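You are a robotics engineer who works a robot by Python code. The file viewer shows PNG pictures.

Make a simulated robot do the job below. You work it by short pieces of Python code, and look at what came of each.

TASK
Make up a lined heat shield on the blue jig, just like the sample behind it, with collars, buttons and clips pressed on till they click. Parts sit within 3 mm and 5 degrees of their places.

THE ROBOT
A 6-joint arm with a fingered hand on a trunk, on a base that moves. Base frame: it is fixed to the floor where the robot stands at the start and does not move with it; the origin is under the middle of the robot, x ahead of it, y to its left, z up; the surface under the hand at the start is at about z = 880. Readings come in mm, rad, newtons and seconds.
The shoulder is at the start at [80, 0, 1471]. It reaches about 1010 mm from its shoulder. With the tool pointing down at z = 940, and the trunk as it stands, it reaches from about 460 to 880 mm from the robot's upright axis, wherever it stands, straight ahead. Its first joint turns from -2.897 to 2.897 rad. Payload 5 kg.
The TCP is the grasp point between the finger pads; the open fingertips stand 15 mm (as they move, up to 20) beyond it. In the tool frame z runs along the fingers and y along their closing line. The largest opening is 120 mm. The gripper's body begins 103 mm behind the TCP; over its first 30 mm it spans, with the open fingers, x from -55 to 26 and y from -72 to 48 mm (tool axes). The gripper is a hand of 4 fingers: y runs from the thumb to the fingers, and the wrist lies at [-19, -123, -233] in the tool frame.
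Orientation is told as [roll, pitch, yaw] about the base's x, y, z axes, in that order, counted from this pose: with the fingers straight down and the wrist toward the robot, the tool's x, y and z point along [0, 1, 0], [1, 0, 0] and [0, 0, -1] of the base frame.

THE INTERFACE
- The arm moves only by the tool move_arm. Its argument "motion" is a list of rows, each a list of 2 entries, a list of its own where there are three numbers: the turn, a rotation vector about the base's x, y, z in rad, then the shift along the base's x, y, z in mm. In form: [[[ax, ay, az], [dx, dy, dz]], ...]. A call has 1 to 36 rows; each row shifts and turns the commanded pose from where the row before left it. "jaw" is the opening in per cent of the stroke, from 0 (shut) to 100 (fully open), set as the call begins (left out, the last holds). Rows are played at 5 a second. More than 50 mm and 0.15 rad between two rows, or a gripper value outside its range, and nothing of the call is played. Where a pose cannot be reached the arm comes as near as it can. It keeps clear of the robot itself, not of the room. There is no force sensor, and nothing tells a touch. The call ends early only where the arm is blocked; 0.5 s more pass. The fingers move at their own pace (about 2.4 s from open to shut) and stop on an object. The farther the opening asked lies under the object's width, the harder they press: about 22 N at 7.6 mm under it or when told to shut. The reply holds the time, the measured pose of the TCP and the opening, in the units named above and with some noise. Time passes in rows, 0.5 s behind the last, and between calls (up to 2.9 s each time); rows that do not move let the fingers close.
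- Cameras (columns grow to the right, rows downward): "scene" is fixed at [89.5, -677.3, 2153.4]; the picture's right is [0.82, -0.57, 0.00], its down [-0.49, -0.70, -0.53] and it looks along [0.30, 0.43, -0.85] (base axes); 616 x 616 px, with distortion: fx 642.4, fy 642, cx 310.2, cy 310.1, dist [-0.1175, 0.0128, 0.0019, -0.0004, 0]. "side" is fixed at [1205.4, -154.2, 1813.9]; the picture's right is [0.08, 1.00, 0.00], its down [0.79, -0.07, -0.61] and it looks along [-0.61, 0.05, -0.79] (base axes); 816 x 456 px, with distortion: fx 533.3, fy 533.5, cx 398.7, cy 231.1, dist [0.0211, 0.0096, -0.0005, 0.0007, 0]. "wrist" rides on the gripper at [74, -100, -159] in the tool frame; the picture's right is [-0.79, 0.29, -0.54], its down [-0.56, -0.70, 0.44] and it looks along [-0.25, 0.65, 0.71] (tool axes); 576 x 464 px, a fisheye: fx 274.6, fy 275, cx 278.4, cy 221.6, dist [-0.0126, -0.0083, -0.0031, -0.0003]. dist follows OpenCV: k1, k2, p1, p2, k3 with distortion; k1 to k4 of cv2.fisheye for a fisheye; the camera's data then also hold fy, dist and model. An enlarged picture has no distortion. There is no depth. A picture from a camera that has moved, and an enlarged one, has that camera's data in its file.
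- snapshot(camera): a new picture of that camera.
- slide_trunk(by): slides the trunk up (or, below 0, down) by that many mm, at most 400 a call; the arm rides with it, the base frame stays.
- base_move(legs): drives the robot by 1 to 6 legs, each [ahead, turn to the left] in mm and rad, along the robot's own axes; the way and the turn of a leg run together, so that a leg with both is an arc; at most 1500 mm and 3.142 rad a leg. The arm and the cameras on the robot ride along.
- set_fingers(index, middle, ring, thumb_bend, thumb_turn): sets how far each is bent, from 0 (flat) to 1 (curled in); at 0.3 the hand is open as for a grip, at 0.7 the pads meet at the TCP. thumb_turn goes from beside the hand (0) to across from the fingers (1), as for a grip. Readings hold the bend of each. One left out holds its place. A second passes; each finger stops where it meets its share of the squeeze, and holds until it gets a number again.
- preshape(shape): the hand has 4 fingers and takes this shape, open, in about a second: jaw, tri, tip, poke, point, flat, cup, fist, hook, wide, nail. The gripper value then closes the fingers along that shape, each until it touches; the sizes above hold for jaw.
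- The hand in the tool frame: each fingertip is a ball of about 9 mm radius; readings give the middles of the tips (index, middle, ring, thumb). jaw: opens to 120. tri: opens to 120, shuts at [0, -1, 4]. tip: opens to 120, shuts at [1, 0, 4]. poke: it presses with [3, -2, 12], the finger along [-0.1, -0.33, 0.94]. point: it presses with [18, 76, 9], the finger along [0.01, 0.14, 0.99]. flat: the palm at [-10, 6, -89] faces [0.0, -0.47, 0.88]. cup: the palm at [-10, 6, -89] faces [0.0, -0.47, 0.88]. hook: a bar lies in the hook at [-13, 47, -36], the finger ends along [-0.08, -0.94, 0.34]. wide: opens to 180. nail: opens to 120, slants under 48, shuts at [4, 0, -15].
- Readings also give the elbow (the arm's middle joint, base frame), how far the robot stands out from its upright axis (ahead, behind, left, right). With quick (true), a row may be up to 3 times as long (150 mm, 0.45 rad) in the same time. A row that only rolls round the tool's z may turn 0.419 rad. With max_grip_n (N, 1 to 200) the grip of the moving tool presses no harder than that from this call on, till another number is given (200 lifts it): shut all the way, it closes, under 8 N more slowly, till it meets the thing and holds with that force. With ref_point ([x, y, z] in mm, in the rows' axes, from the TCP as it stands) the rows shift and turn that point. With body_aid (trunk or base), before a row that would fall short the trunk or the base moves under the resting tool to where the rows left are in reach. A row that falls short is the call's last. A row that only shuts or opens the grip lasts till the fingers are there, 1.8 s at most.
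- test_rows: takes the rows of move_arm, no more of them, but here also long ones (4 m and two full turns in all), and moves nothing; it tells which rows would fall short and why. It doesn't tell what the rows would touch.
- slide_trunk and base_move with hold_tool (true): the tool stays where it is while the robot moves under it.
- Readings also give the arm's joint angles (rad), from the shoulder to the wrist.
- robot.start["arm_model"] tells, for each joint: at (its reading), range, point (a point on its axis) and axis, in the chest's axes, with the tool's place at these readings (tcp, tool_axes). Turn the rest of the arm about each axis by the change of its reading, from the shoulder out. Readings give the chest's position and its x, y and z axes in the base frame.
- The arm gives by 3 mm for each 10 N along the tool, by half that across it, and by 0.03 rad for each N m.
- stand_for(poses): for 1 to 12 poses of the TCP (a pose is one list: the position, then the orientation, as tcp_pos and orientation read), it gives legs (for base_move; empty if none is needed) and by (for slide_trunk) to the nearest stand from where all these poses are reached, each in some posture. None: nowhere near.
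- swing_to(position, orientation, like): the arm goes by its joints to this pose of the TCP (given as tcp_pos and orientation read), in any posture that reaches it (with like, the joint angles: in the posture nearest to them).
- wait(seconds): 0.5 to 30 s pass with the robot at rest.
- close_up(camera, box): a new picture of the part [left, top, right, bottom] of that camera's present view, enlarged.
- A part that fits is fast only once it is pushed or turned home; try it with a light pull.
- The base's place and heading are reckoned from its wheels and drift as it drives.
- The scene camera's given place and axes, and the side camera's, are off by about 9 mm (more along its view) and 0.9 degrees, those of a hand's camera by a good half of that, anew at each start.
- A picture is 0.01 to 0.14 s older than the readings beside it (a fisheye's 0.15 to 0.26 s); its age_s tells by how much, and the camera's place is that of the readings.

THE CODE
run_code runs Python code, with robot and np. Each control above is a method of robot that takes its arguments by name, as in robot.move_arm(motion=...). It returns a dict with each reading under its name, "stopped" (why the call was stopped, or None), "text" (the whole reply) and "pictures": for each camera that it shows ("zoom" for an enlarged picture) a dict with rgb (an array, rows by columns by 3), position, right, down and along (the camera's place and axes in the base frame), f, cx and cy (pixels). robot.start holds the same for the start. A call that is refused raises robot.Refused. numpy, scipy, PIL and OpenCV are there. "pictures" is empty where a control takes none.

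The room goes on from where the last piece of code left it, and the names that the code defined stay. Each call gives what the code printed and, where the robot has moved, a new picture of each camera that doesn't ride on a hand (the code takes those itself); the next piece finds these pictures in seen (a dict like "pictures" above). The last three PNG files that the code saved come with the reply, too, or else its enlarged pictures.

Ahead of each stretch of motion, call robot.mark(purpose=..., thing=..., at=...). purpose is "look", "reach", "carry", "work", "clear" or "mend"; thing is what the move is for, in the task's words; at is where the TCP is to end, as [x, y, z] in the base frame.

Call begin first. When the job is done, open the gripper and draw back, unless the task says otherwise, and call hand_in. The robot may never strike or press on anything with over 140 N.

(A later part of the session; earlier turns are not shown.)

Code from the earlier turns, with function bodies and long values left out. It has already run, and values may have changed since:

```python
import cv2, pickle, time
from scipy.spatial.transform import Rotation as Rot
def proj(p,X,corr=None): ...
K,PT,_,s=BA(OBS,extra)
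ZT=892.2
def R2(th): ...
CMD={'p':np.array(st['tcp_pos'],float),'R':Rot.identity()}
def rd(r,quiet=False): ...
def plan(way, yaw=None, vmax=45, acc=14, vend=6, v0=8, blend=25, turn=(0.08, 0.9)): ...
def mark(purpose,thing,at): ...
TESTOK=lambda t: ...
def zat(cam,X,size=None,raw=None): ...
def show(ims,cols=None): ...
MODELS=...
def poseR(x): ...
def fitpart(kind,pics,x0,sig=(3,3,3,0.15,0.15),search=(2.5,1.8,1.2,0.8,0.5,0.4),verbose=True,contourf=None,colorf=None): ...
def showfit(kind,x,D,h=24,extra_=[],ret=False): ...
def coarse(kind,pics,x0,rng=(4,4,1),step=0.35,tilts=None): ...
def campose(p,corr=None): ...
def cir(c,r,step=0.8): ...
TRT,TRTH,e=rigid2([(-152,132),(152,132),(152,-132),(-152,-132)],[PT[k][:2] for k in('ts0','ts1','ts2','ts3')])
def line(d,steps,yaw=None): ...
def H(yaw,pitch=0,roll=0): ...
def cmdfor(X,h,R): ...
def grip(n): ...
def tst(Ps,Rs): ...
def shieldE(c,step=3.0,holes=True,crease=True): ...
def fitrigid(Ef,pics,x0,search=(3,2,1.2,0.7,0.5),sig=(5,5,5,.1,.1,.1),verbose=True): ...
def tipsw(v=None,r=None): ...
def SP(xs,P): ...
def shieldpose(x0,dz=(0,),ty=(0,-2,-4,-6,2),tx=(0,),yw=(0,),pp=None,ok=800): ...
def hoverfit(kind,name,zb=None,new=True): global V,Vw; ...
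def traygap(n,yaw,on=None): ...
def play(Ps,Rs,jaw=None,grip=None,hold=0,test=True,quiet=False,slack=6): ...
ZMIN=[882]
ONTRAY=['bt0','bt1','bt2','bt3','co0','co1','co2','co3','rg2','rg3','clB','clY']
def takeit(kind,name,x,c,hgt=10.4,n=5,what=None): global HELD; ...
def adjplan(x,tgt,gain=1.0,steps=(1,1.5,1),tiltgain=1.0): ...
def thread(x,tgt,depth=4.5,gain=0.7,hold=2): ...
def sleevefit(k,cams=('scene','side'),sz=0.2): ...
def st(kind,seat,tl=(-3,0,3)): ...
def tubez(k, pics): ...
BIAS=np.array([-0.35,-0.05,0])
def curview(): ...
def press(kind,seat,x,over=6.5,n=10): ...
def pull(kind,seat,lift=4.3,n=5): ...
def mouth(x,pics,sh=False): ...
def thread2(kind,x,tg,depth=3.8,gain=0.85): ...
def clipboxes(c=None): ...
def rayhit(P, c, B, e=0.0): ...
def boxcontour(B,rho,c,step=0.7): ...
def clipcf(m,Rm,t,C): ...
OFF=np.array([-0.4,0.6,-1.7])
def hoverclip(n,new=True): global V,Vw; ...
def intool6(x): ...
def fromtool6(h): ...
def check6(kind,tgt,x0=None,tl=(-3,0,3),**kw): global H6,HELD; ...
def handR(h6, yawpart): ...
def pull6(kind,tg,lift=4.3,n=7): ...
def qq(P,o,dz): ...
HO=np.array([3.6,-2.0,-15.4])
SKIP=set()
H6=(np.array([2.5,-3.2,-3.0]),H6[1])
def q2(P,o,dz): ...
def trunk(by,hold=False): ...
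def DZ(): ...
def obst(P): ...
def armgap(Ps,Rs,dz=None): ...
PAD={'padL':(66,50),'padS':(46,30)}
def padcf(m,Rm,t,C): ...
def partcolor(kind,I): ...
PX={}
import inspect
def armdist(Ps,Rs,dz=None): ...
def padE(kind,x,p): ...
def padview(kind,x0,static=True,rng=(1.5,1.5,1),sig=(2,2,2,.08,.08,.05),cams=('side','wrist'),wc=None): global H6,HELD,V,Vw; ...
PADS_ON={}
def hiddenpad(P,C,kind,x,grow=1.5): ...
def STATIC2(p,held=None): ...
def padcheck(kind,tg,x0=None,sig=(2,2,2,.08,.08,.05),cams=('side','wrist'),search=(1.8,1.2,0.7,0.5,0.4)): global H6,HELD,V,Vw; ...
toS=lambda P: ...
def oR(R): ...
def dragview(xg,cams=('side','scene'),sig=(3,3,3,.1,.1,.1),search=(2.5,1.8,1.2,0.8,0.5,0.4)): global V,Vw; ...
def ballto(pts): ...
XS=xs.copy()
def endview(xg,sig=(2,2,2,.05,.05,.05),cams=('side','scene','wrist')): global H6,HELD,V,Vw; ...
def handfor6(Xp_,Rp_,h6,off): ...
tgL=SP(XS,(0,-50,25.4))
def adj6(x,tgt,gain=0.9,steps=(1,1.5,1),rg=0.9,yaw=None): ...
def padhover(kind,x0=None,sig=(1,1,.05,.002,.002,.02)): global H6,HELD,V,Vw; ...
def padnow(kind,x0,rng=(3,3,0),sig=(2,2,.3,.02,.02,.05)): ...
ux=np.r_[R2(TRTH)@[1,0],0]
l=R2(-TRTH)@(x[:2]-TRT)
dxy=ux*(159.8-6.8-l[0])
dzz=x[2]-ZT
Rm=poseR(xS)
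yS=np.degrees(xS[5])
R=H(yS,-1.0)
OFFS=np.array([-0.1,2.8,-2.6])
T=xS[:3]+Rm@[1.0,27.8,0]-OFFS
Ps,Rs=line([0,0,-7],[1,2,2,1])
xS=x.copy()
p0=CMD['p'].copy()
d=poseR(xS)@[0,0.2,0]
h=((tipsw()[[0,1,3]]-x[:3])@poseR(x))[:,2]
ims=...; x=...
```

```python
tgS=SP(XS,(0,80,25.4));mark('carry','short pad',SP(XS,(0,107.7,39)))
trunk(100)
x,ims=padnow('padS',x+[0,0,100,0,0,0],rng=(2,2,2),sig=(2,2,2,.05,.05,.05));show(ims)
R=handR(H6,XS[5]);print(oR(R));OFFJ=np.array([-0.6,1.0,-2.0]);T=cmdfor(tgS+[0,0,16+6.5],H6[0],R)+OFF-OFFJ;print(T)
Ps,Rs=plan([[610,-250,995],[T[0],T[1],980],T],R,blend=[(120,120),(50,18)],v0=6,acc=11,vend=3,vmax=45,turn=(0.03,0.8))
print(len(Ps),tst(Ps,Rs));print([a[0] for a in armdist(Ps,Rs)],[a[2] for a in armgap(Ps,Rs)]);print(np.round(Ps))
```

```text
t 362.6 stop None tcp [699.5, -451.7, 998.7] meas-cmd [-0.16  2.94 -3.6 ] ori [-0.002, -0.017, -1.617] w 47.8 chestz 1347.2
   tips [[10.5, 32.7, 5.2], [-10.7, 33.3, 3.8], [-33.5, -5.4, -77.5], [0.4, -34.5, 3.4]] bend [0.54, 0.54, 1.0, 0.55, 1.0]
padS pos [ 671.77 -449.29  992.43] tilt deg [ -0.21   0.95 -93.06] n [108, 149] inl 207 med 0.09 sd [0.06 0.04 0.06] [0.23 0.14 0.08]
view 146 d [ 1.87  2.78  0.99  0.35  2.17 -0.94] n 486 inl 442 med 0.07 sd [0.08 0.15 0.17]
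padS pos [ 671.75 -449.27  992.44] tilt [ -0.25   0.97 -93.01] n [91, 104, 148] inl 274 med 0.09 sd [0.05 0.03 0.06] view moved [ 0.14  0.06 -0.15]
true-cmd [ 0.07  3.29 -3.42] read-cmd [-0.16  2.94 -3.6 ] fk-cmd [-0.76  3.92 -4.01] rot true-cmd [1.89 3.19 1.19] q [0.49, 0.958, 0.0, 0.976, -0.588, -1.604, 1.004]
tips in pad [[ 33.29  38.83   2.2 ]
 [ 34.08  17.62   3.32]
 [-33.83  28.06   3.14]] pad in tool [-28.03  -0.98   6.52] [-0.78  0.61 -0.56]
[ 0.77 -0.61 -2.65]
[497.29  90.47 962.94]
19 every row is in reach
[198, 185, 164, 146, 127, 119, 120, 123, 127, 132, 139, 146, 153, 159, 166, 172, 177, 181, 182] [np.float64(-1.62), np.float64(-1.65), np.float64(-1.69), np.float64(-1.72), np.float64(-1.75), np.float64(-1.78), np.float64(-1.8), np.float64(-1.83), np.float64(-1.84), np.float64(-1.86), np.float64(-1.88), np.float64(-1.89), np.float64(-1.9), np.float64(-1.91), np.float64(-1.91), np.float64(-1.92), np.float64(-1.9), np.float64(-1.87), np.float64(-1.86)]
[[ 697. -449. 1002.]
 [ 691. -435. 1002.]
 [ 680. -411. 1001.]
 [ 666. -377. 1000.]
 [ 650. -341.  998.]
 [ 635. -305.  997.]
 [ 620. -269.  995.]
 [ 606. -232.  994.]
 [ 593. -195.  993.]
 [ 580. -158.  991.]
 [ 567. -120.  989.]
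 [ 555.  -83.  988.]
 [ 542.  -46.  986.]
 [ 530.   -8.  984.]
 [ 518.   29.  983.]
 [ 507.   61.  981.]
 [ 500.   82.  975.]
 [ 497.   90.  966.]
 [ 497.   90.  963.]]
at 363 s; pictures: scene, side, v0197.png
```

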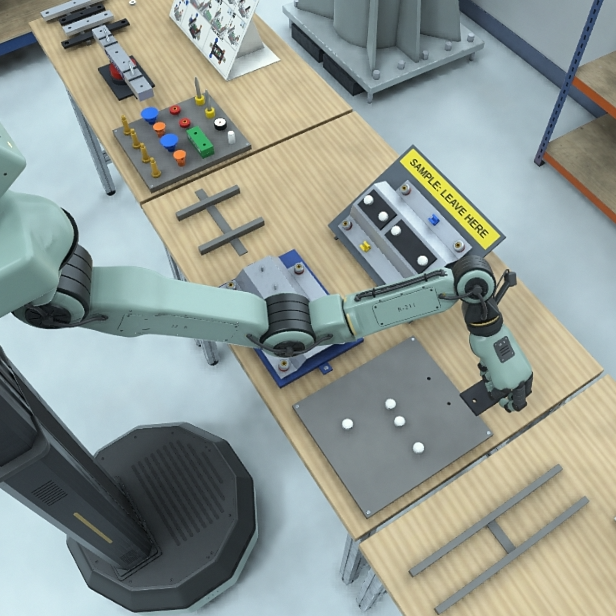

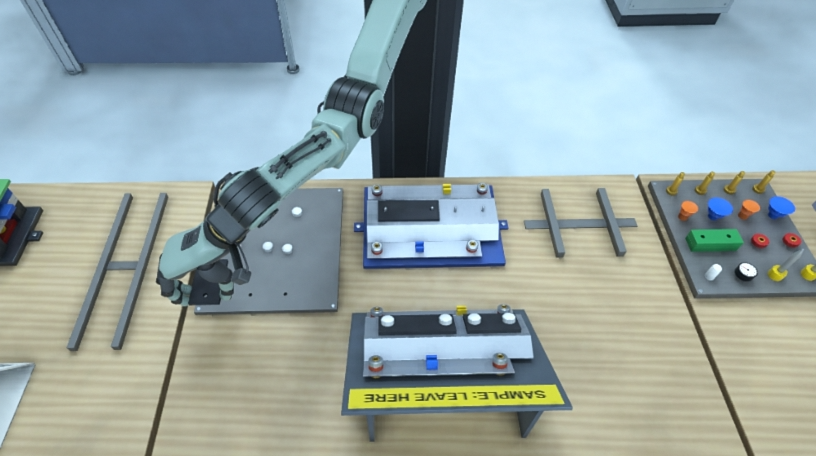

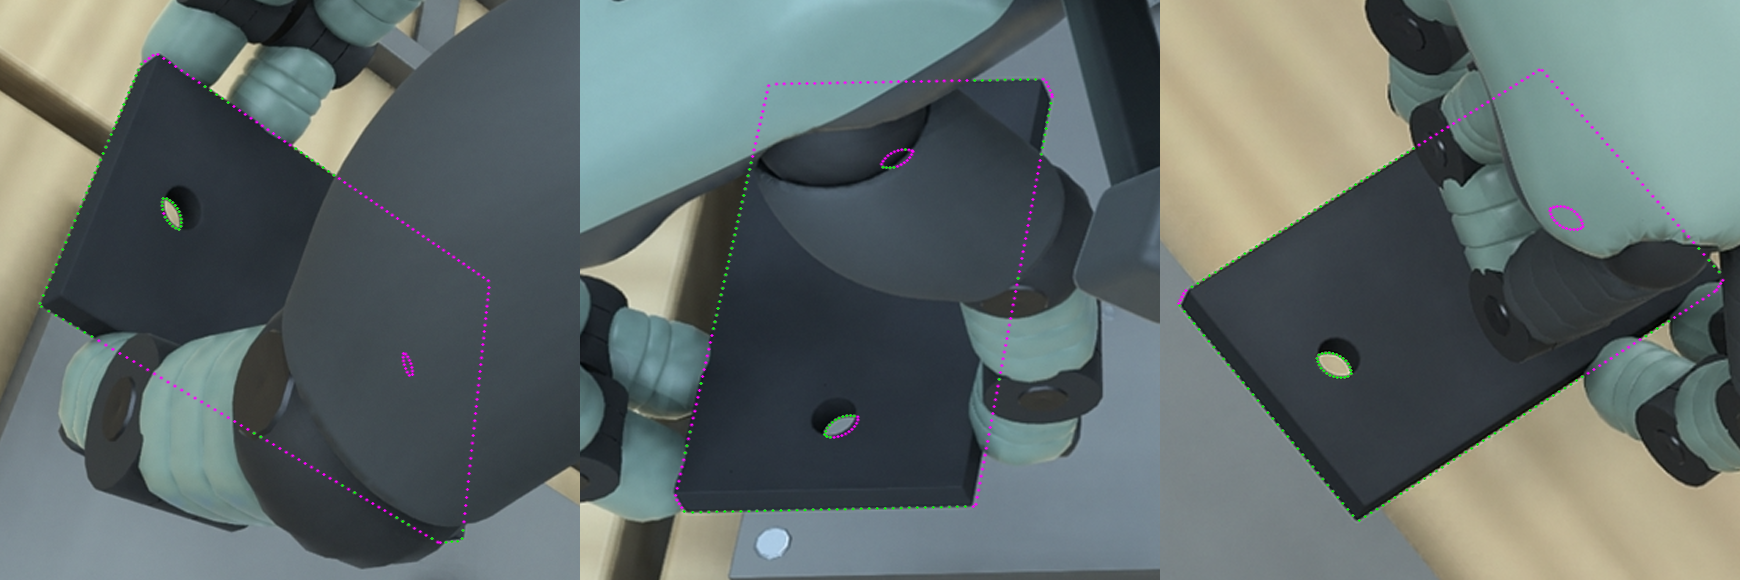

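```python
r=play(Ps,Rs,hold=3)
xs,D=shieldpose(XS,dz=(0,),ty=(0,));print(xs-XS)
x,ims=padcheck('padS',tgS,sig=(3,3,3,.08,.08,.05),cams=('side','scene','wrist'),search=(2.5,1.8,1.2,0.7,0.5,0.4));show(ims)
```

```text
t 367.1 stop None tcp [498.0, 93.1, 959.8] meas-cmd [ 0.71  2.63 -3.14] ori [0.012, -0.011, -0.046] w 48.0 chestz 1347.2
   tips [[10.5, 32.7, 5.2], [-10.7, 33.3, 3.8], [-33.5, -5.4, -77.5], [0.4, -34.5, 3.4]] bend [0.54, 0.54, 1.0, 0.55, 1.0]
pose [490.11 -16.06 906.06] [-0.03 -0.02 -3.16] n [328, 247, 409] inl 692 med 0.16 sd [0.03 0.05 0.05] [0.04 0.04 0.02]
score 642
[ 0.09  0.2  -0.08 -0.   -0.    0.  ]
view 147 d [-2.34  4.03 -2.   -0.33  0.87  0.01] n 757 inl 616 med 0.11 sd [0.07 0.08 0.12]
padS pos [494.01  65.39 954.52] tilt [ 0.66  1.06 -3.28] n [80, 165, 135] inl 302 med 0.08 sd [0.03 0.04 0.05] view moved [ 0.01  0.19 -0.13]
true-cmd [-0.51  2.04 -2.29] read-cmd [ 0.71  2.63 -3.14] fk-cmd [-1.15  2.25 -2.32] rot true-cmd [-2.84  4.02 -2.11] q [-0.258, 0.066, 0.0, 2.431, -0.183, -1.857, 0.201]
in tool [-27.29  -1.5    5.83] centre err [-0.49  1.78 22.99] yaw err -0.08 hand dz -0.59
  hole -1 [-0.53  1.78 22.68]
  hole 1 [-0.44  1.77 23.3 ]
at 367 s; pictures: scene, side, v0198.png
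```

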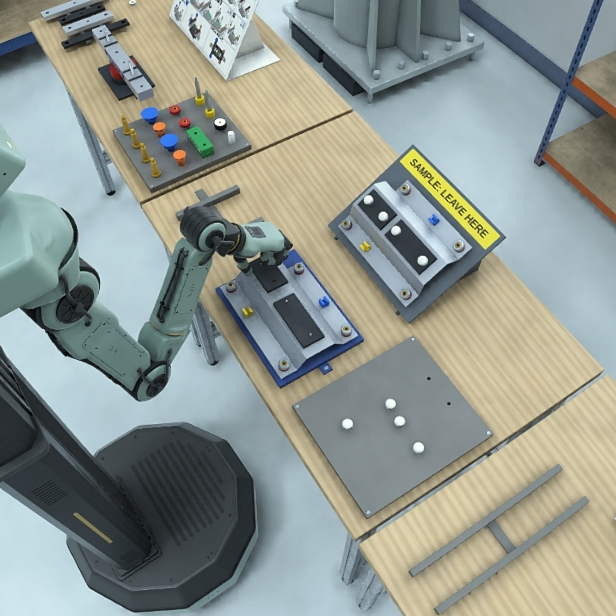

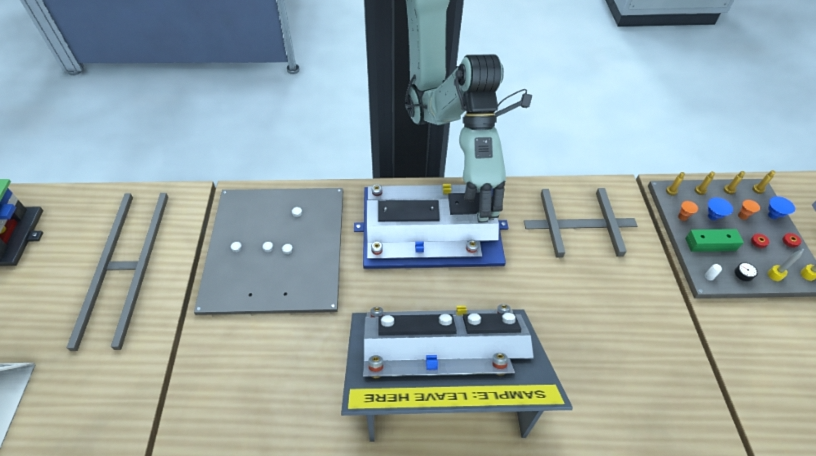

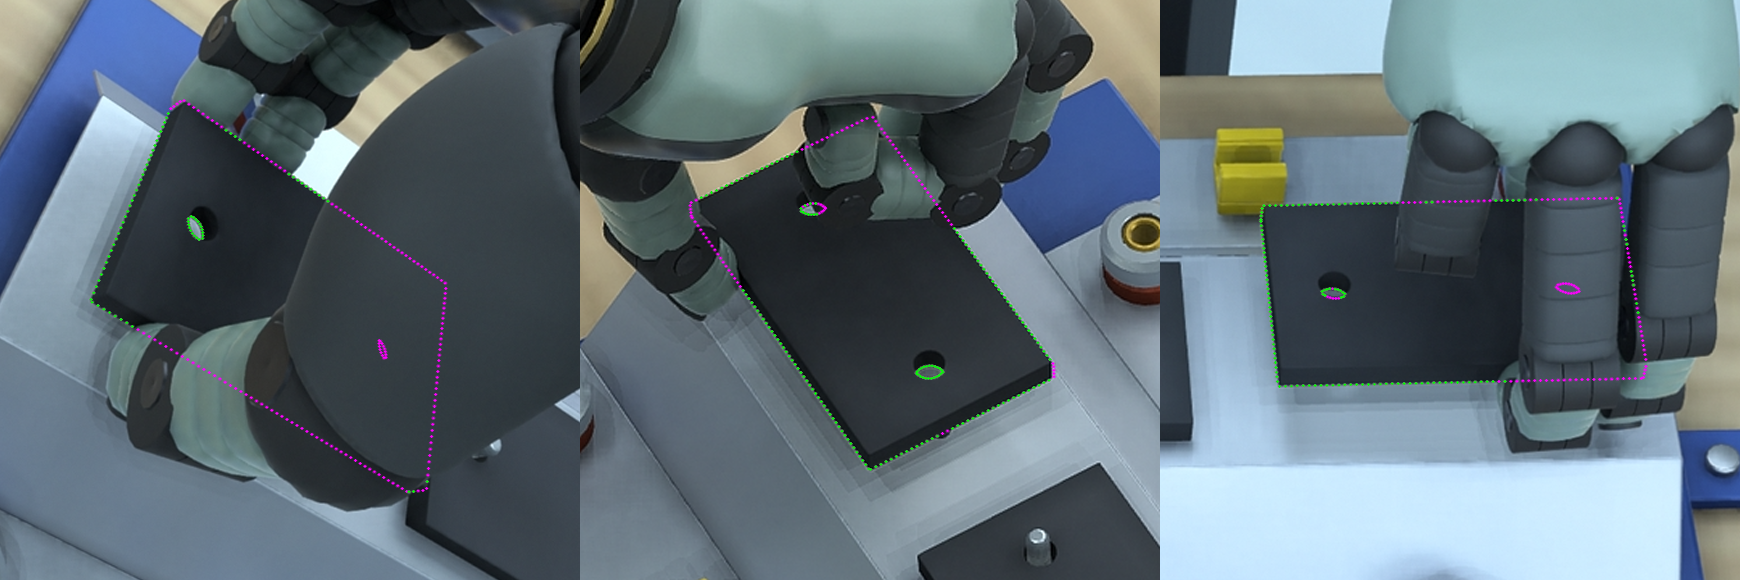

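```python
Ps,Rs=adj6(x,tgS+[0,0.1,18.5],gain=0.9);r=play(Ps,Rs,hold=2,test=False,quiet=True)
C3=('side','scene','wrist')
x,ims=padcheck('padS',tgS,cams=C3);e=x[:3]-tgS
if np.hypot(*e[:2])<1.3 and abs(np.degrees(x[5]-XS[5]))<1:
    p0=CMD['p'].copy();d=np.r_[-0.75*e[:2],0];L=e[2]-7.6
    r=play([p0+d-[0,0,z] for z in(0.4,.25*L,.55*L,.82*L,L)],[CMD['R']]*5,hold=1,test=False)
    x,ims=padcheck('padS',tgS,cams=C3)
show(ims)
```

```text
view 148 d [-0.99  6.48 -2.97 -0.57  1.03  0.12] n 739 inl 591 med 0.11 sd [0.06 0.08 0.12]
padS pos [493.98  64.06 949.88] tilt [ 0.2   0.3  -3.33] n [77, 164, 140] inl 268 med 0.08 sd [0.03 0.05 0.05] view moved [ 0.02  0.24 -0.14]
true-cmd [-1.08  2.46 -1.69] read-cmd [-0.59  3.47 -1.72] fk-cmd [-1.58  2.92 -2.35] rot true-cmd [-1.51  6.42 -3.07] q [-0.264, 0.047, 0.0, 2.429, -0.194, -1.826, 0.201]
in tool [-27.53  -1.36   6.55] centre err [-0.51  0.45 18.35] yaw err -0.13 hand dz 0.01
  hole -1 [-0.58  0.45 18.26]
  hole 1 [-0.44  0.45 18.44]
t 369.5 stop None tcp [498.4, 92.1, 946.5] meas-cmd [ 0.42  3.41 -0.97] ori [0.006, -0.024, -0.046] w 48.0 chestz 1347.4
   tips [[10.5, 32.7, 5.2], [-10.7, 33.3, 3.8], [-33.5, -5.4, -77.5], [0.4, -34.5, 3.4]] bend [0.54, 0.54, 1.0, 0.55, 1.0]
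view 149 d [-2.98  5.86 -3.31 -0.06  1.47  1.89] n 666 inl 555 med 0.1 sd [0.06 0.08 0.13]
padS pos [494.81  64.18 940.3 ] tilt [ 0.64  0.56 -3.58] n [54, 140, 91] inl 212 med 0.09 sd [0.04 0.06 0.06] view moved [-0.09  0.35 -0.24]
true-cmd [-0.42  2.99  0.24] read-cmd [ 0.42  3.41 -0.97] fk-cmd [-1.5   3.37 -1.85] rot true-cmd [-4.37  5.21 -3.35] q [-0.265, 0.026, 0.0, 2.412, -0.194, -1.789, 0.208]
in tool [-27.6   -1.59   7.4 ] centre err [0.31 0.57 8.76] yaw err -0.37 hand dz 1.94
  hole -1 [0.12 0.58 8.45]
  hole 1 [0.51 0.56 9.08]
at 370 s; pictures: scene, side, v0199.png
```

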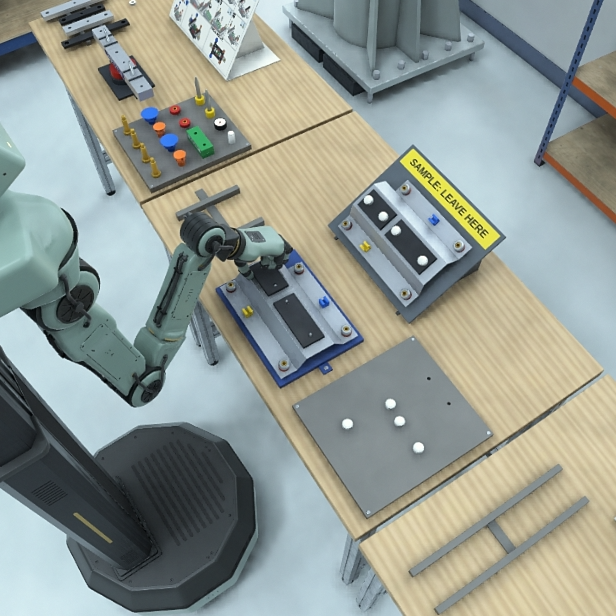

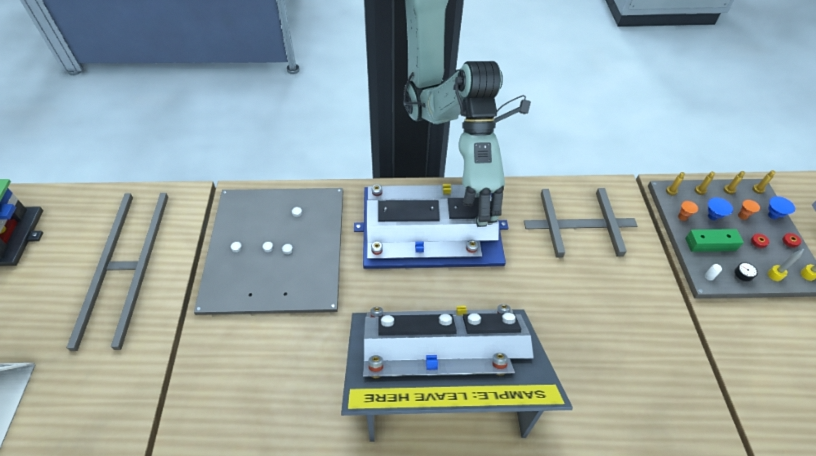

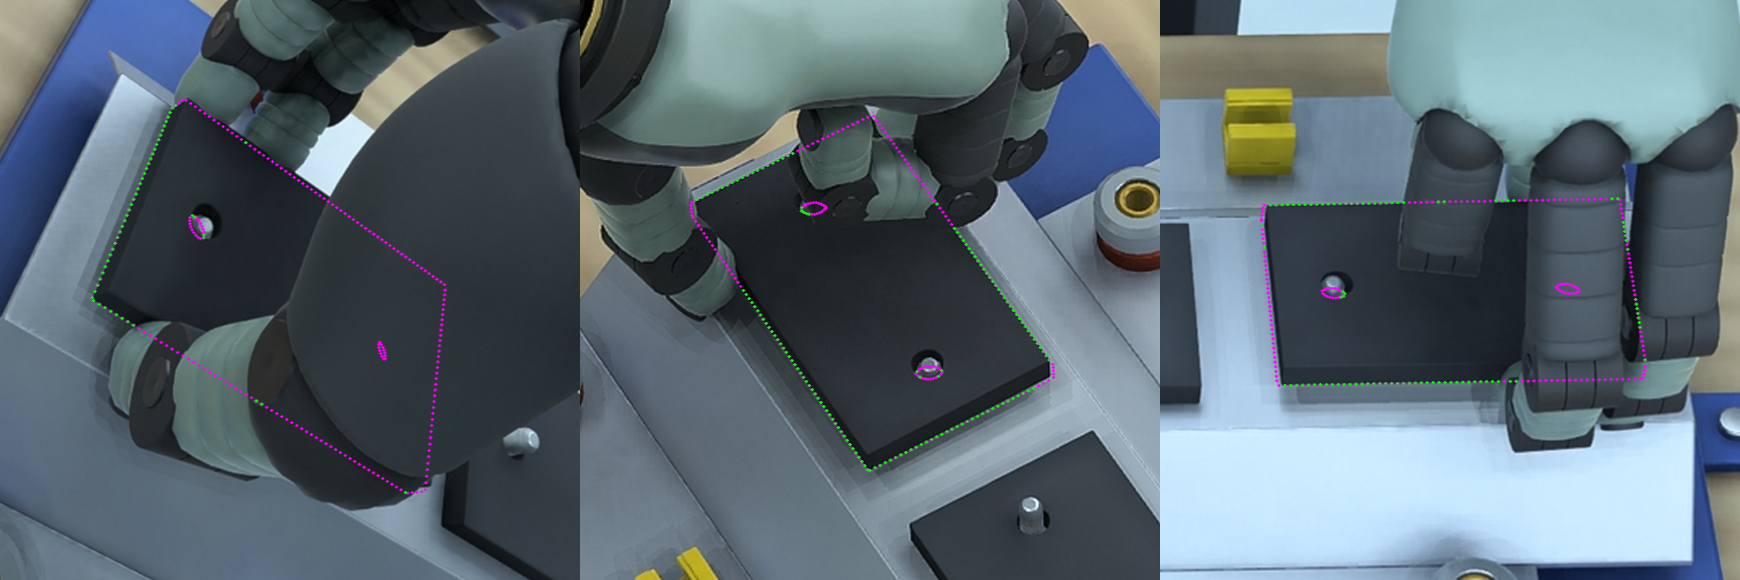

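```python
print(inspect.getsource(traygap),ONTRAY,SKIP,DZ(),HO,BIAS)
for n in('bt0','bt1','bt2','bt3'):
    pp=[zat('side',np.r_[PT[n][:2],ZT+5],1.0),zat('scene',np.r_[PT[n][:2],ZT+5],0.8)];x0=np.r_[PT[n][:2],ZT,0,0]
    xb,D=fitpart('button',pp,x0,sig=(2,2,1,.002,.002),search=(1.2,.8,.5,.4));PT[n]=np.r_[xb[:2],PT[n][2]]
    for yw in(-5,-20,-35):
        P=np.r_[PT[n][:2],888];print('   ',n,yw,q2(P,(0,0.5,yw),DZ()),q2(P+[0,0,75],(0,0.5,yw),DZ()),armdist([P],[H(yw)]))
for y in(-100,0,50,110):
    for yw in(-5,-20,-35): print(y,yw,q2(SP(XS,(0,y,58)),(0,0,yw),DZ()),'|',q2(SP(XS,(0,y,28)),(0,0,yw),DZ()))
```

```text
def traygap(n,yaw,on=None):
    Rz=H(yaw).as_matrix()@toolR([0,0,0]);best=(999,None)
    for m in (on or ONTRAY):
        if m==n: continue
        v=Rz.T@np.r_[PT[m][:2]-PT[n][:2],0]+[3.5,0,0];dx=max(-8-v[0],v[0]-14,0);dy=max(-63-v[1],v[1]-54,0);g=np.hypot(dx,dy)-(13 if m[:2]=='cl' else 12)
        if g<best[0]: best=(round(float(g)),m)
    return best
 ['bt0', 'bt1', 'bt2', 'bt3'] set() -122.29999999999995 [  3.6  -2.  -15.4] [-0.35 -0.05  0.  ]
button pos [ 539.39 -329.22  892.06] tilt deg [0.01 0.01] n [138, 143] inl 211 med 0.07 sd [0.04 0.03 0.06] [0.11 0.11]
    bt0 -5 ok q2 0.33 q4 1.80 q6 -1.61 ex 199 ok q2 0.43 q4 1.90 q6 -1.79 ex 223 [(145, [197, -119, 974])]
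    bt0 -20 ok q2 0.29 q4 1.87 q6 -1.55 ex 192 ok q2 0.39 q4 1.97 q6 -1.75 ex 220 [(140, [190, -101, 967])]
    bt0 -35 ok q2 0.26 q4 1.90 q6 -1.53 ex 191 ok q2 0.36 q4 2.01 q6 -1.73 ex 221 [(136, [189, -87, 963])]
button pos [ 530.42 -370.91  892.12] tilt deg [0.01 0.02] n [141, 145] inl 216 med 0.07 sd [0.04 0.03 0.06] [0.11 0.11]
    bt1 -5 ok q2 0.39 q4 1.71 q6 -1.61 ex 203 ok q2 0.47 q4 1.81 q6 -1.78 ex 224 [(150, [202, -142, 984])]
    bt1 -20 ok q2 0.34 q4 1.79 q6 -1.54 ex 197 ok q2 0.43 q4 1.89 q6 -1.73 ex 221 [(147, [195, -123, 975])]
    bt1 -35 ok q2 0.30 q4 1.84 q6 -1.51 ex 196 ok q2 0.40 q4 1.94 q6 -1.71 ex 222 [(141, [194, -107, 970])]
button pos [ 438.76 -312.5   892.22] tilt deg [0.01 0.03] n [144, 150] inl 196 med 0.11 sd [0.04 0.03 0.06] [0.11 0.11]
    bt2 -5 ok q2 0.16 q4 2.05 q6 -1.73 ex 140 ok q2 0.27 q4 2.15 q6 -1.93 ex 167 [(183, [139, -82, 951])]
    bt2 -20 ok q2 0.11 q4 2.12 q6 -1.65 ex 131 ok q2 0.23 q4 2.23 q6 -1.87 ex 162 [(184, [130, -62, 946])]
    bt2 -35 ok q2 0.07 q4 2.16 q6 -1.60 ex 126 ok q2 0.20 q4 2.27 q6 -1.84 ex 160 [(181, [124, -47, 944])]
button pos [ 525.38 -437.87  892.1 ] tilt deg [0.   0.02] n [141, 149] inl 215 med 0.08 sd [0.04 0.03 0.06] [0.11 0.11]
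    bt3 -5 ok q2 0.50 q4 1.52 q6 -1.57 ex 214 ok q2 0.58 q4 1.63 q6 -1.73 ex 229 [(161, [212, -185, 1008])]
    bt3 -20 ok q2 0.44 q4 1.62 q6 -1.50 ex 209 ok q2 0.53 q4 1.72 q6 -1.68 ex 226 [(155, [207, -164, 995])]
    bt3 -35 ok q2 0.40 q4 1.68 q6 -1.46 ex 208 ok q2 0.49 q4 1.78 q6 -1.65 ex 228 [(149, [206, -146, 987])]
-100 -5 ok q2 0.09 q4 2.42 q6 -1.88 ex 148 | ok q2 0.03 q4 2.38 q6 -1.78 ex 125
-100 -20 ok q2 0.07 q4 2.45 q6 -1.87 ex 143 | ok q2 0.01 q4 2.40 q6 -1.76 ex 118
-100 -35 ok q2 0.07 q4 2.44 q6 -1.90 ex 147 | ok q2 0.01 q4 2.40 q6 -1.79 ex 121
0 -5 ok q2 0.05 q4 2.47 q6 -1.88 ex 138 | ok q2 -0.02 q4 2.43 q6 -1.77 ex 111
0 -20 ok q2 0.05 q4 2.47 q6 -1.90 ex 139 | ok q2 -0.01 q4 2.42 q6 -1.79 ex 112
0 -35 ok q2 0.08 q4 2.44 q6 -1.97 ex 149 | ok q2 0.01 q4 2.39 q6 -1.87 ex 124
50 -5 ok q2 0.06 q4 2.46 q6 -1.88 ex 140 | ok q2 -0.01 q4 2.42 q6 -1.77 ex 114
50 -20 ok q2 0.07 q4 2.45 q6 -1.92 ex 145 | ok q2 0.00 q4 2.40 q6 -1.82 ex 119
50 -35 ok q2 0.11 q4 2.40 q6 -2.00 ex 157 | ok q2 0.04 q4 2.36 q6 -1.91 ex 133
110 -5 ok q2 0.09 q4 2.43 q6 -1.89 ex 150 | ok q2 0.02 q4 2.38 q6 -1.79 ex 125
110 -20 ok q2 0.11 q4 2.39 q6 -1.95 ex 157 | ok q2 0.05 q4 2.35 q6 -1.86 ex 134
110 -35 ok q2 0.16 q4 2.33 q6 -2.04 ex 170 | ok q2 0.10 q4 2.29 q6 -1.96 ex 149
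at 370 s; pictures: 1390_zoom.png, 1391_zoom.png, 1392_zoom.png
```

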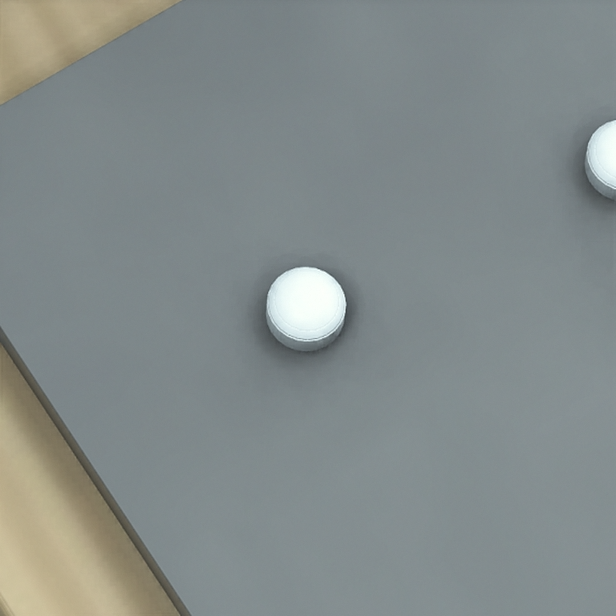

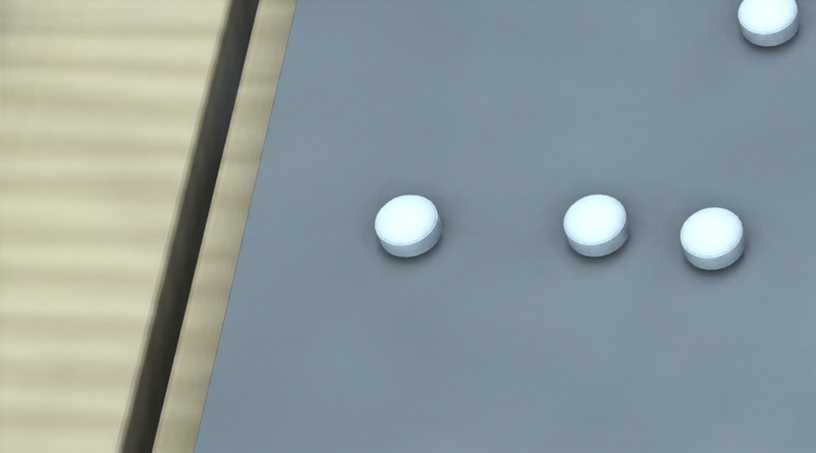

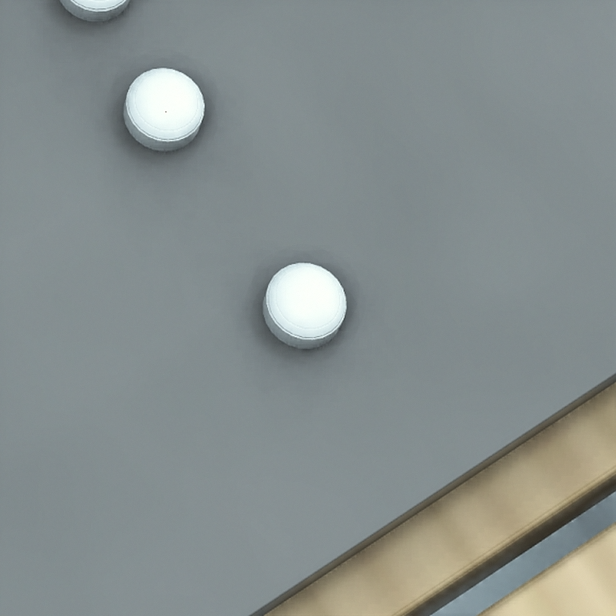

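```python
HO=np.array([3.2,-0.5,-15.4]);OFF=np.array([-0.4,2.0,-2.1]);ZMIN[0]=882
p0=CMD['p'].copy();mark('clear','short pad',p0+[0,0,42]);play([],[],jaw=51,hold=1,quiet=True)
trunk(42)
R=H(-15,0.5);X=np.r_[PT['bt0'][:2],ZT+10.3+7];T=cmdfor(X,HO,R);mark('reach','white button',T-[0,0,7])
rd(robot.preshape(shape='nail'),True)
Ps,Rs=plan([[515,-170,985],[T[0],T[1],935],T],R,blend=[(120,70),(45,22)],v0=7,acc=12,vend=4,turn=(0.1,0.8));t=tst(Ps,Rs);assert TESTOK(t),t
print(np.round(Ps));r=play(Ps,Rs,jaw=26,grip=5,hold=3)
for k_,tg_ in(('padL',tgL),('padS',tgS)):
    x,D=fitpart(k_,[zat('side',tg_,1.0),zat('scene',tg_,1.0)],np.r_[tg_+[0,0,1.3],0,0,XS[5]],sig=(3,3,3,.1,.1,.1));print(k_,toS(x[:3]),np.degrees(x[5]-XS[5]));PADS_ON[k_]=x.copy()
ims0=showfit('padS',x,D,h=60,ret=True)
x,c,ims=hoverfit('button','bt0');show(ims0+ims)
```

```text
t 371.9 stop None tcp [498.0, 91.9, 986.5] meas-cmd [ 0.02  3.21 -2.97] ori [0.006, -0.024, -0.046] w 61.6 chestz 1388.3
   tips [[10.9, 39.1, 4.8], [-10.2, 40.0, 4.2], [-33.2, -9.2, -66.1], [-0.9, -40.5, 3.8]] bend [0.5, 0.49, 0.95, 0.5, 1.0]
[[ 498.   82.  989.]
 [ 500.   65.  989.]
 [ 501.   36.  989.]
 [ 504.   -3.  988.]
 [ 507.  -44.  987.]
 [ 510.  -86.  986.]
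 [ 513. -127.  983.]
 [ 517. -168.  979.]
 [ 521. -208.  972.]
 [ 527. -248.  961.]
 [ 532. -287.  949.]
 [ 537. -321.  935.]
 [ 539. -334.  915.]
 [ 539. -334.  900.]
 [ 539. -334.  896.]]
t 376.6 stop None tcp [538.4, -331.8, 893.7] meas-cmd [-0.92  2.6  -2.48] ori [-0.005, 0.01, -0.265] w 31.5 chestz 1388.3
   tips [[2.8, 24.9, -15.1], [-12.5, -4.0, -54.4], [-32.1, -9.0, -64.7], [2.6, -25.6, -17.0]] bend [0.71, 0.93, 0.95, 0.48, 1.0]
padL pos [486.92 -66.75 933.41] tilt deg [ 0.13  0.86 -3.76] n [260, 274] inl 473 med 0.04 sd [0.02 0.04 0.03] [0.04 0.09 0.03]
padL [ -0.28 -50.58  27.28] -0.5609894091490484
padS pos [494.65  63.98 933.45] tilt deg [ 0.11  0.92 -3.48] n [208, 207] inl 334 med 0.04 sd [0.02 0.04 0.04] [0.07 0.1  0.05]
padS [ 0.14 80.37 27.32] -0.27561729460771106
view 150 d [-3.2   4.36 -2.49 -0.09  0.45 -0.15] n 191 inl 169 med 0.09 sd [0.12 0.08 0.21]
button pos [ 539.37 -329.28  892.18] tilt deg [-0.02  0.02] n [90] inl 59 med 0.12 sd [0.07 0.06 0.01] [0.11 0.11]
button pos [ 539.37 -329.28  892.18] tilt [-0.12  0.07] n [97, 88] inl 139 med 0.08 sd [0.07 0.06 0.02] view moved [ 0.01 -0.01  0.09]
true-cmd [-0.68  2.47 -2.26] read-cmd [-0.92  2.6  -2.48] fk-cmd [-2.14  2.62 -3.12] rot true-cmd [-3.54  4.7  -2.6 ] q [0.756, 0.265, 0.0, 1.784, 0.281, -1.477, -0.436]
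pinch - part [-0.18  0.58 17.13] tips [2.8, 24.9, -15.1] [2.6, -25.6, -17.0]
at 377 s; pictures: scene, side, v0200.png
```

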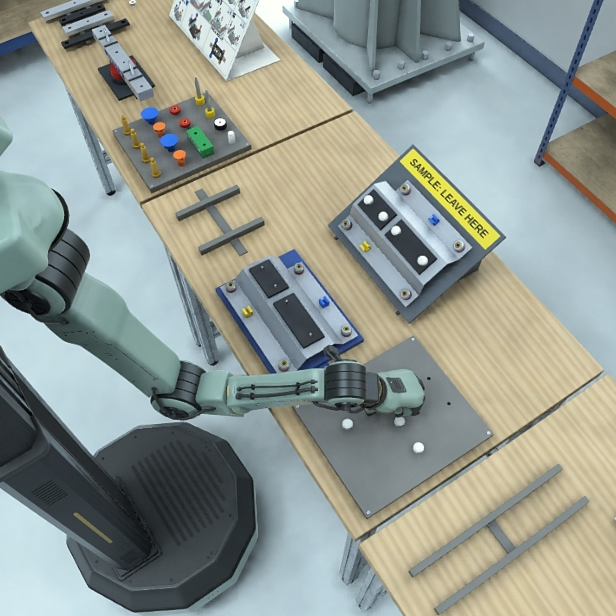

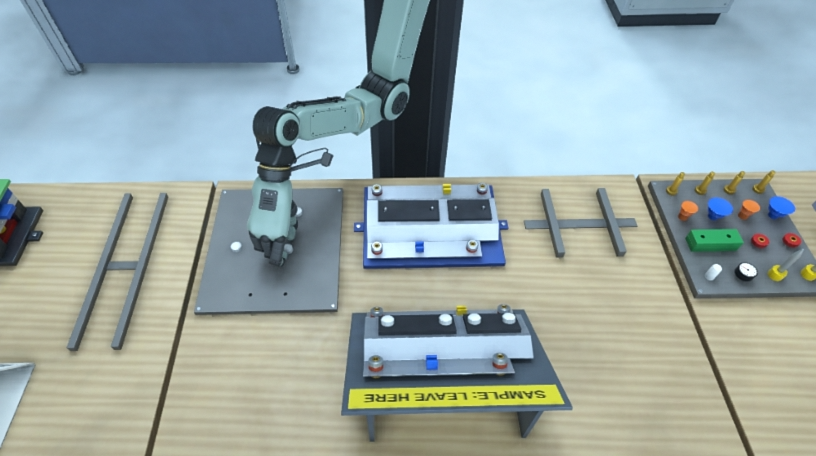

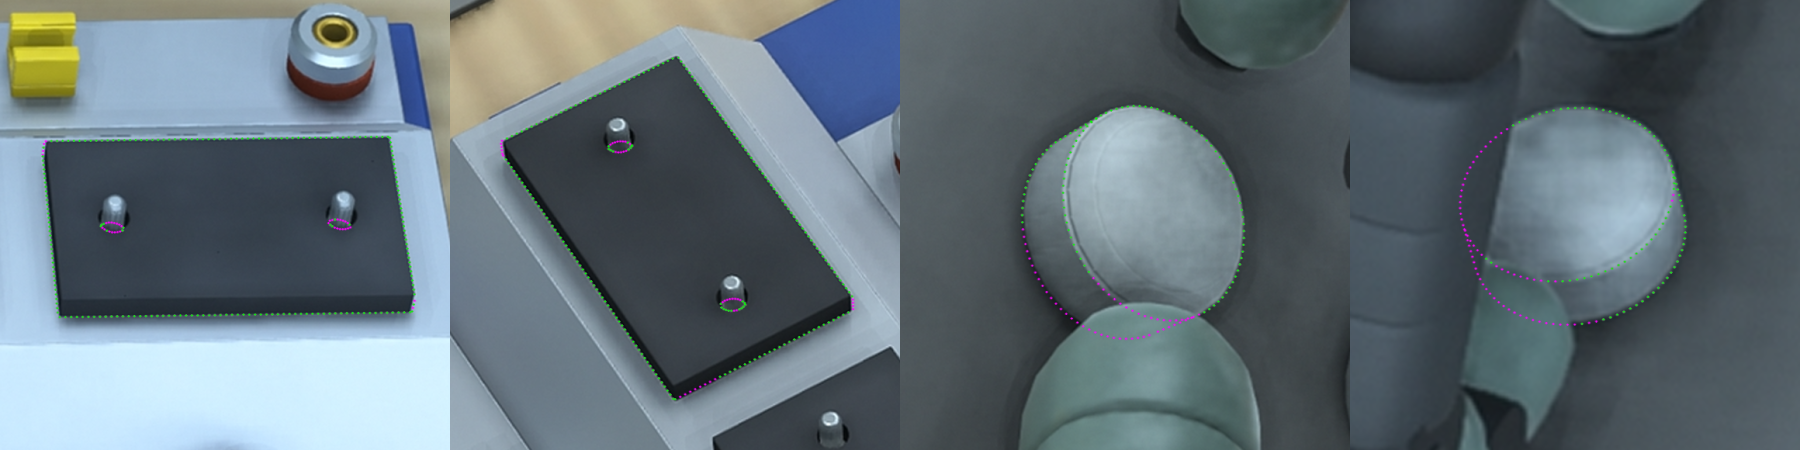

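```python
xb0,cb0=x.copy(),c.copy()
A=np.array([[-80,120,18.2],[80,80,18.2],[80,-120,18.2],[-80,-120,18.2]]);B=np.array([PT[k] for k in('ss0','ss1','ss2','ss3')])
Rr,_=Rot.align_vectors(B-B.mean(0),A-A.mean(0));Rq=Rr.as_matrix();t0=B.mean(0)-Rq@A.mean(0)
def pose6(Rq,t):
    n=Rq[:,2];ax=np.cross([0,0,1.],n);rv=ax/np.linalg.norm(ax)*np.arccos(n[2]);M=Rot.from_rotvec(rv).as_matrix().T@Rq;return np.r_[t,rv[:2],np.arctan2(M[1,0],M[0,0])]
x0=pose6(Rq,t0);pp=[zat('scene',t0+Rq@[0,dy,10],1.15) for dy in(-75,75)]+[zat('side',t0+Rq@[0,dy,10],1.1) for dy in(-70,70)]
XM,D=fitrigid(shieldE,pp,x0,search=(2,1.2,0.7,0.5));Rq=poseR(XM);toM=lambda P:(P-XM[:3])@Rq;ims=[]
for k_,y in(('padL',-50),('padS',80)):
    P=XM[:3]+Rq@[0,y,27];xx,D=fitpart(k_,[zat('side',P,1.0),zat('scene',P,1.0)],np.r_[P,XM[3:]],sig=(3,3,3,.03,.03,.03));print('   ->',k_,toM(xx[:3]))
for y in(-100,0,50,110):
    P=XM[:3]+Rq@[0,y,33];pp=[zat('side',P,1.0),zat('scene',P,0.8)];xc=coarse('button',pp,np.r_[P,XM[3:5]],(1.5,1.5,2));xx,D=fitpart('button',pp,xc,sig=(2,2,2,.005,.005),search=(1,.7,.5,.4));print('   -> button',toM(xx[:3]))
    if y in(0,110): ims+=showfit('button',xx,D,ret=True)
show(ims)
```

```text
pose [804.5  -32.93 966.26] [ -1.83 -32.04  -3.15] n [324, 310, 253, 240] inl 865 med 0.1 sd [0.02 0.05 0.04] [0.03 0.02 0.02]
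padL pos [787.28 -82.03 988.8 ] tilt deg [ -1.75 -30.48  -3.13] n [237, 251] inl 426 med 0.08 sd [0.02 0.03 0.04] [0.05 0.06 0.04]
   -> padL [ -0.32 -50.    26.75]
padS pos [794.46  47.79 988.84] tilt deg [ -1.73 -30.52  -3.02] n [181, 192] inl 302 med 0.07 sd [0.03 0.04 0.05] [0.07 0.08 0.06]
   -> padS [-0.23 80.02 26.91]
button pos [ 781.01 -131.86  994.61] tilt deg [ -1.69 -31.89] n [127, 135] inl 203 med 0.07 sd [0.05 0.04 0.06] [0.23 0.24]
   -> button [  -0.23 -100.11   33.48]
button pos [786.55 -32.   994.63] tilt deg [ -1.69 -31.88] n [124, 129] inl 190 med 0.07 sd [0.05 0.05 0.06] [0.23 0.24]
   -> button [-0.16 -0.1  33.58]
button pos [789.39  17.9  994.51] tilt deg [ -1.7 -32. ] n [100, 129] inl 192 med 0.06 sd [0.05 0.05 0.06] [0.23 0.24]
   -> button [-0.12 49.89 33.49]
button pos [792.66  77.88 994.58] tilt deg [ -1.72 -31.97] n [111, 127] inl 187 med 0.06 sd [0.05 0.05 0.06] [0.22 0.23]
   -> button [ -0.09 109.95  33.63]
at 377 s; pictures: v0201.png
```

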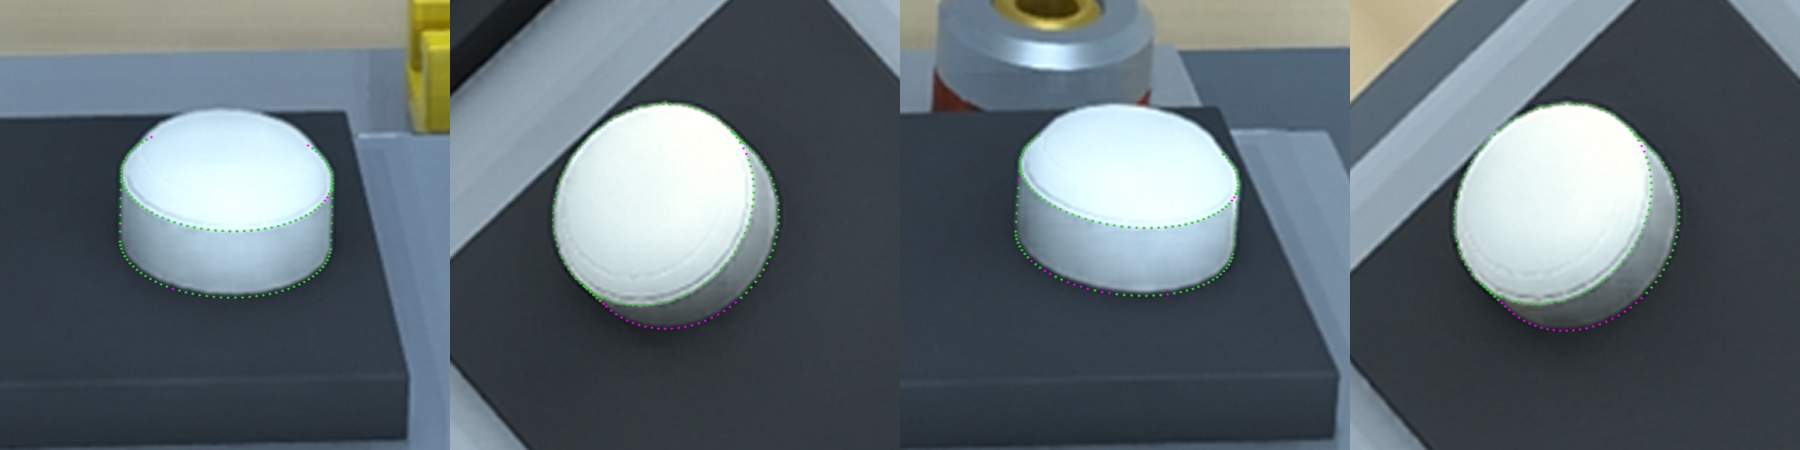

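```python
xs,D=shieldpose(XS,dz=(0,),ty=(0,));XS=xs.copy();XS[3:5]=0;RS_=Rot.from_euler('z',XS[5]).as_matrix()
PPS={k_:[zat('side',tg_,1.0),zat('scene',tg_,1.0)] for k_,tg_ in(('padL',tgL),('padS',tgS))}
for PH,PW in((7.,27.),(8.,27.),(8.,26.8),(7.5,27.)):
    for k_ in PPS:
        MODELS[k_]['L']=PAD[k_][0]+PW-27;x,D=fitpart(k_,PPS[k_],PADS_ON[k_]*[1,1,0,0,0,1]+[0,0,XS[2]+33.5-PH,0,0,0],sig=(3,3,3,.1,.1,.1),search=(1.2,.8,.5,.4));print('  ',PH,PW,toS(x[:3]))
ims=[]
for y in(-100,0,50,110):
    P=SP(XS,(0,y,41.4))
    for cam in('side','scene'):
        p=zat(cam,P,0.5 if cam=='side' else 0.6);mk_=np.r_[cir(P,1.7,0.5)[0],cir(P-[0,0,1.3],3,0.8)[0],cir(P-[0,0,8],3,0.8)[0]]
        uv=proj(p,mk_);u0,v0=proj(p,P-[0,0,3]);s=p['f']/np.linalg.norm(campose(p)[1]-P)*9;k=200/s
        M=np.array([[k,0,200-k*u0],[0,k,200-k*v0]]);im=cv2.warpAffine(p['rgb'],M,(400,400),flags=cv2.INTER_CUBIC)
        for u,v in uv: cv2.circle(im,(int(round(200+k*(u-u0))),int(round(200+k*(v-v0)))),1,(255,0,255),-1)
        ims.append(im)
show(ims,4)
```

```text
pose [490.12 -16.08 906.09] [ 0.02 -0.03 -3.17] n [305, 303, 463] inl 711 med 0.17 sd [0.03 0.05 0.05] [0.03 0.03 0.02]
score 678
padL pos [486.94 -66.78 932.89] tilt deg [ 0.06  0.26 -3.77] n [271, 288] inl 529 med 0.04 sd [0.02 0.03 0.03] [0.04 0.09 0.03]
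   7.0 27.0 [ -0.38 -50.81  26.81]
padS pos [494.66  63.97 932.91] tilt deg [ 0.09  0.32 -3.5 ] n [215, 222] inl 409 med 0.04 sd [0.02 0.03 0.04] [0.07 0.1  0.04]
   7.0 27.0 [ 0.11 80.17 26.82]
padL pos [486.95 -66.8  932.32] tilt deg [-0.18 -0.88 -3.67] n [271, 280] inl 397 med 0.09 sd [0.03 0.03 0.04] [0.05 0.09 0.04]
   8.0 27.0 [ -0.36 -50.82  26.23]
padS pos [494.58  64.   932.23] tilt deg [-0.17 -0.79 -3.47] n [219, 204] inl 324 med 0.08 sd [0.03 0.04 0.04] [0.07 0.11 0.05]
   8.0 27.0 [ 0.04 80.2  26.14]
padL pos [486.96 -66.81 932.38] tilt deg [-0.   -0.35 -3.78] n [272, 286] inl 544 med 0.04 sd [0.02 0.03 0.03] [0.04 0.09 0.03]
   8.0 26.8 [ -0.35 -50.83  26.29]
padS pos [494.68  63.94 932.38] tilt deg [ 0.03 -0.28 -3.5 ] n [217, 223] inl 426 med 0.04 sd [0.02 0.03 0.04] [0.07 0.1  0.04]
   8.0 26.8 [ 0.14 80.15 26.29]
padL pos [486.95 -66.79 932.63] tilt deg [-0.07 -0.25 -3.75] n [273, 288] inl 523 med 0.08 sd [0.02 0.03 0.04] [0.04 0.09 0.03]
   7.5 27.0 [ -0.36 -50.82  26.54]
padS pos [494.65  63.94 932.61] tilt deg [-0.04 -0.16 -3.52] n [219, 222] inl 396 med 0.07 sd [0.03 0.03 0.04] [0.07 0.1  0.05]
   7.5 27.0 [ 0.11 80.14 26.52]
at 377 s; pictures: v0202.png
```

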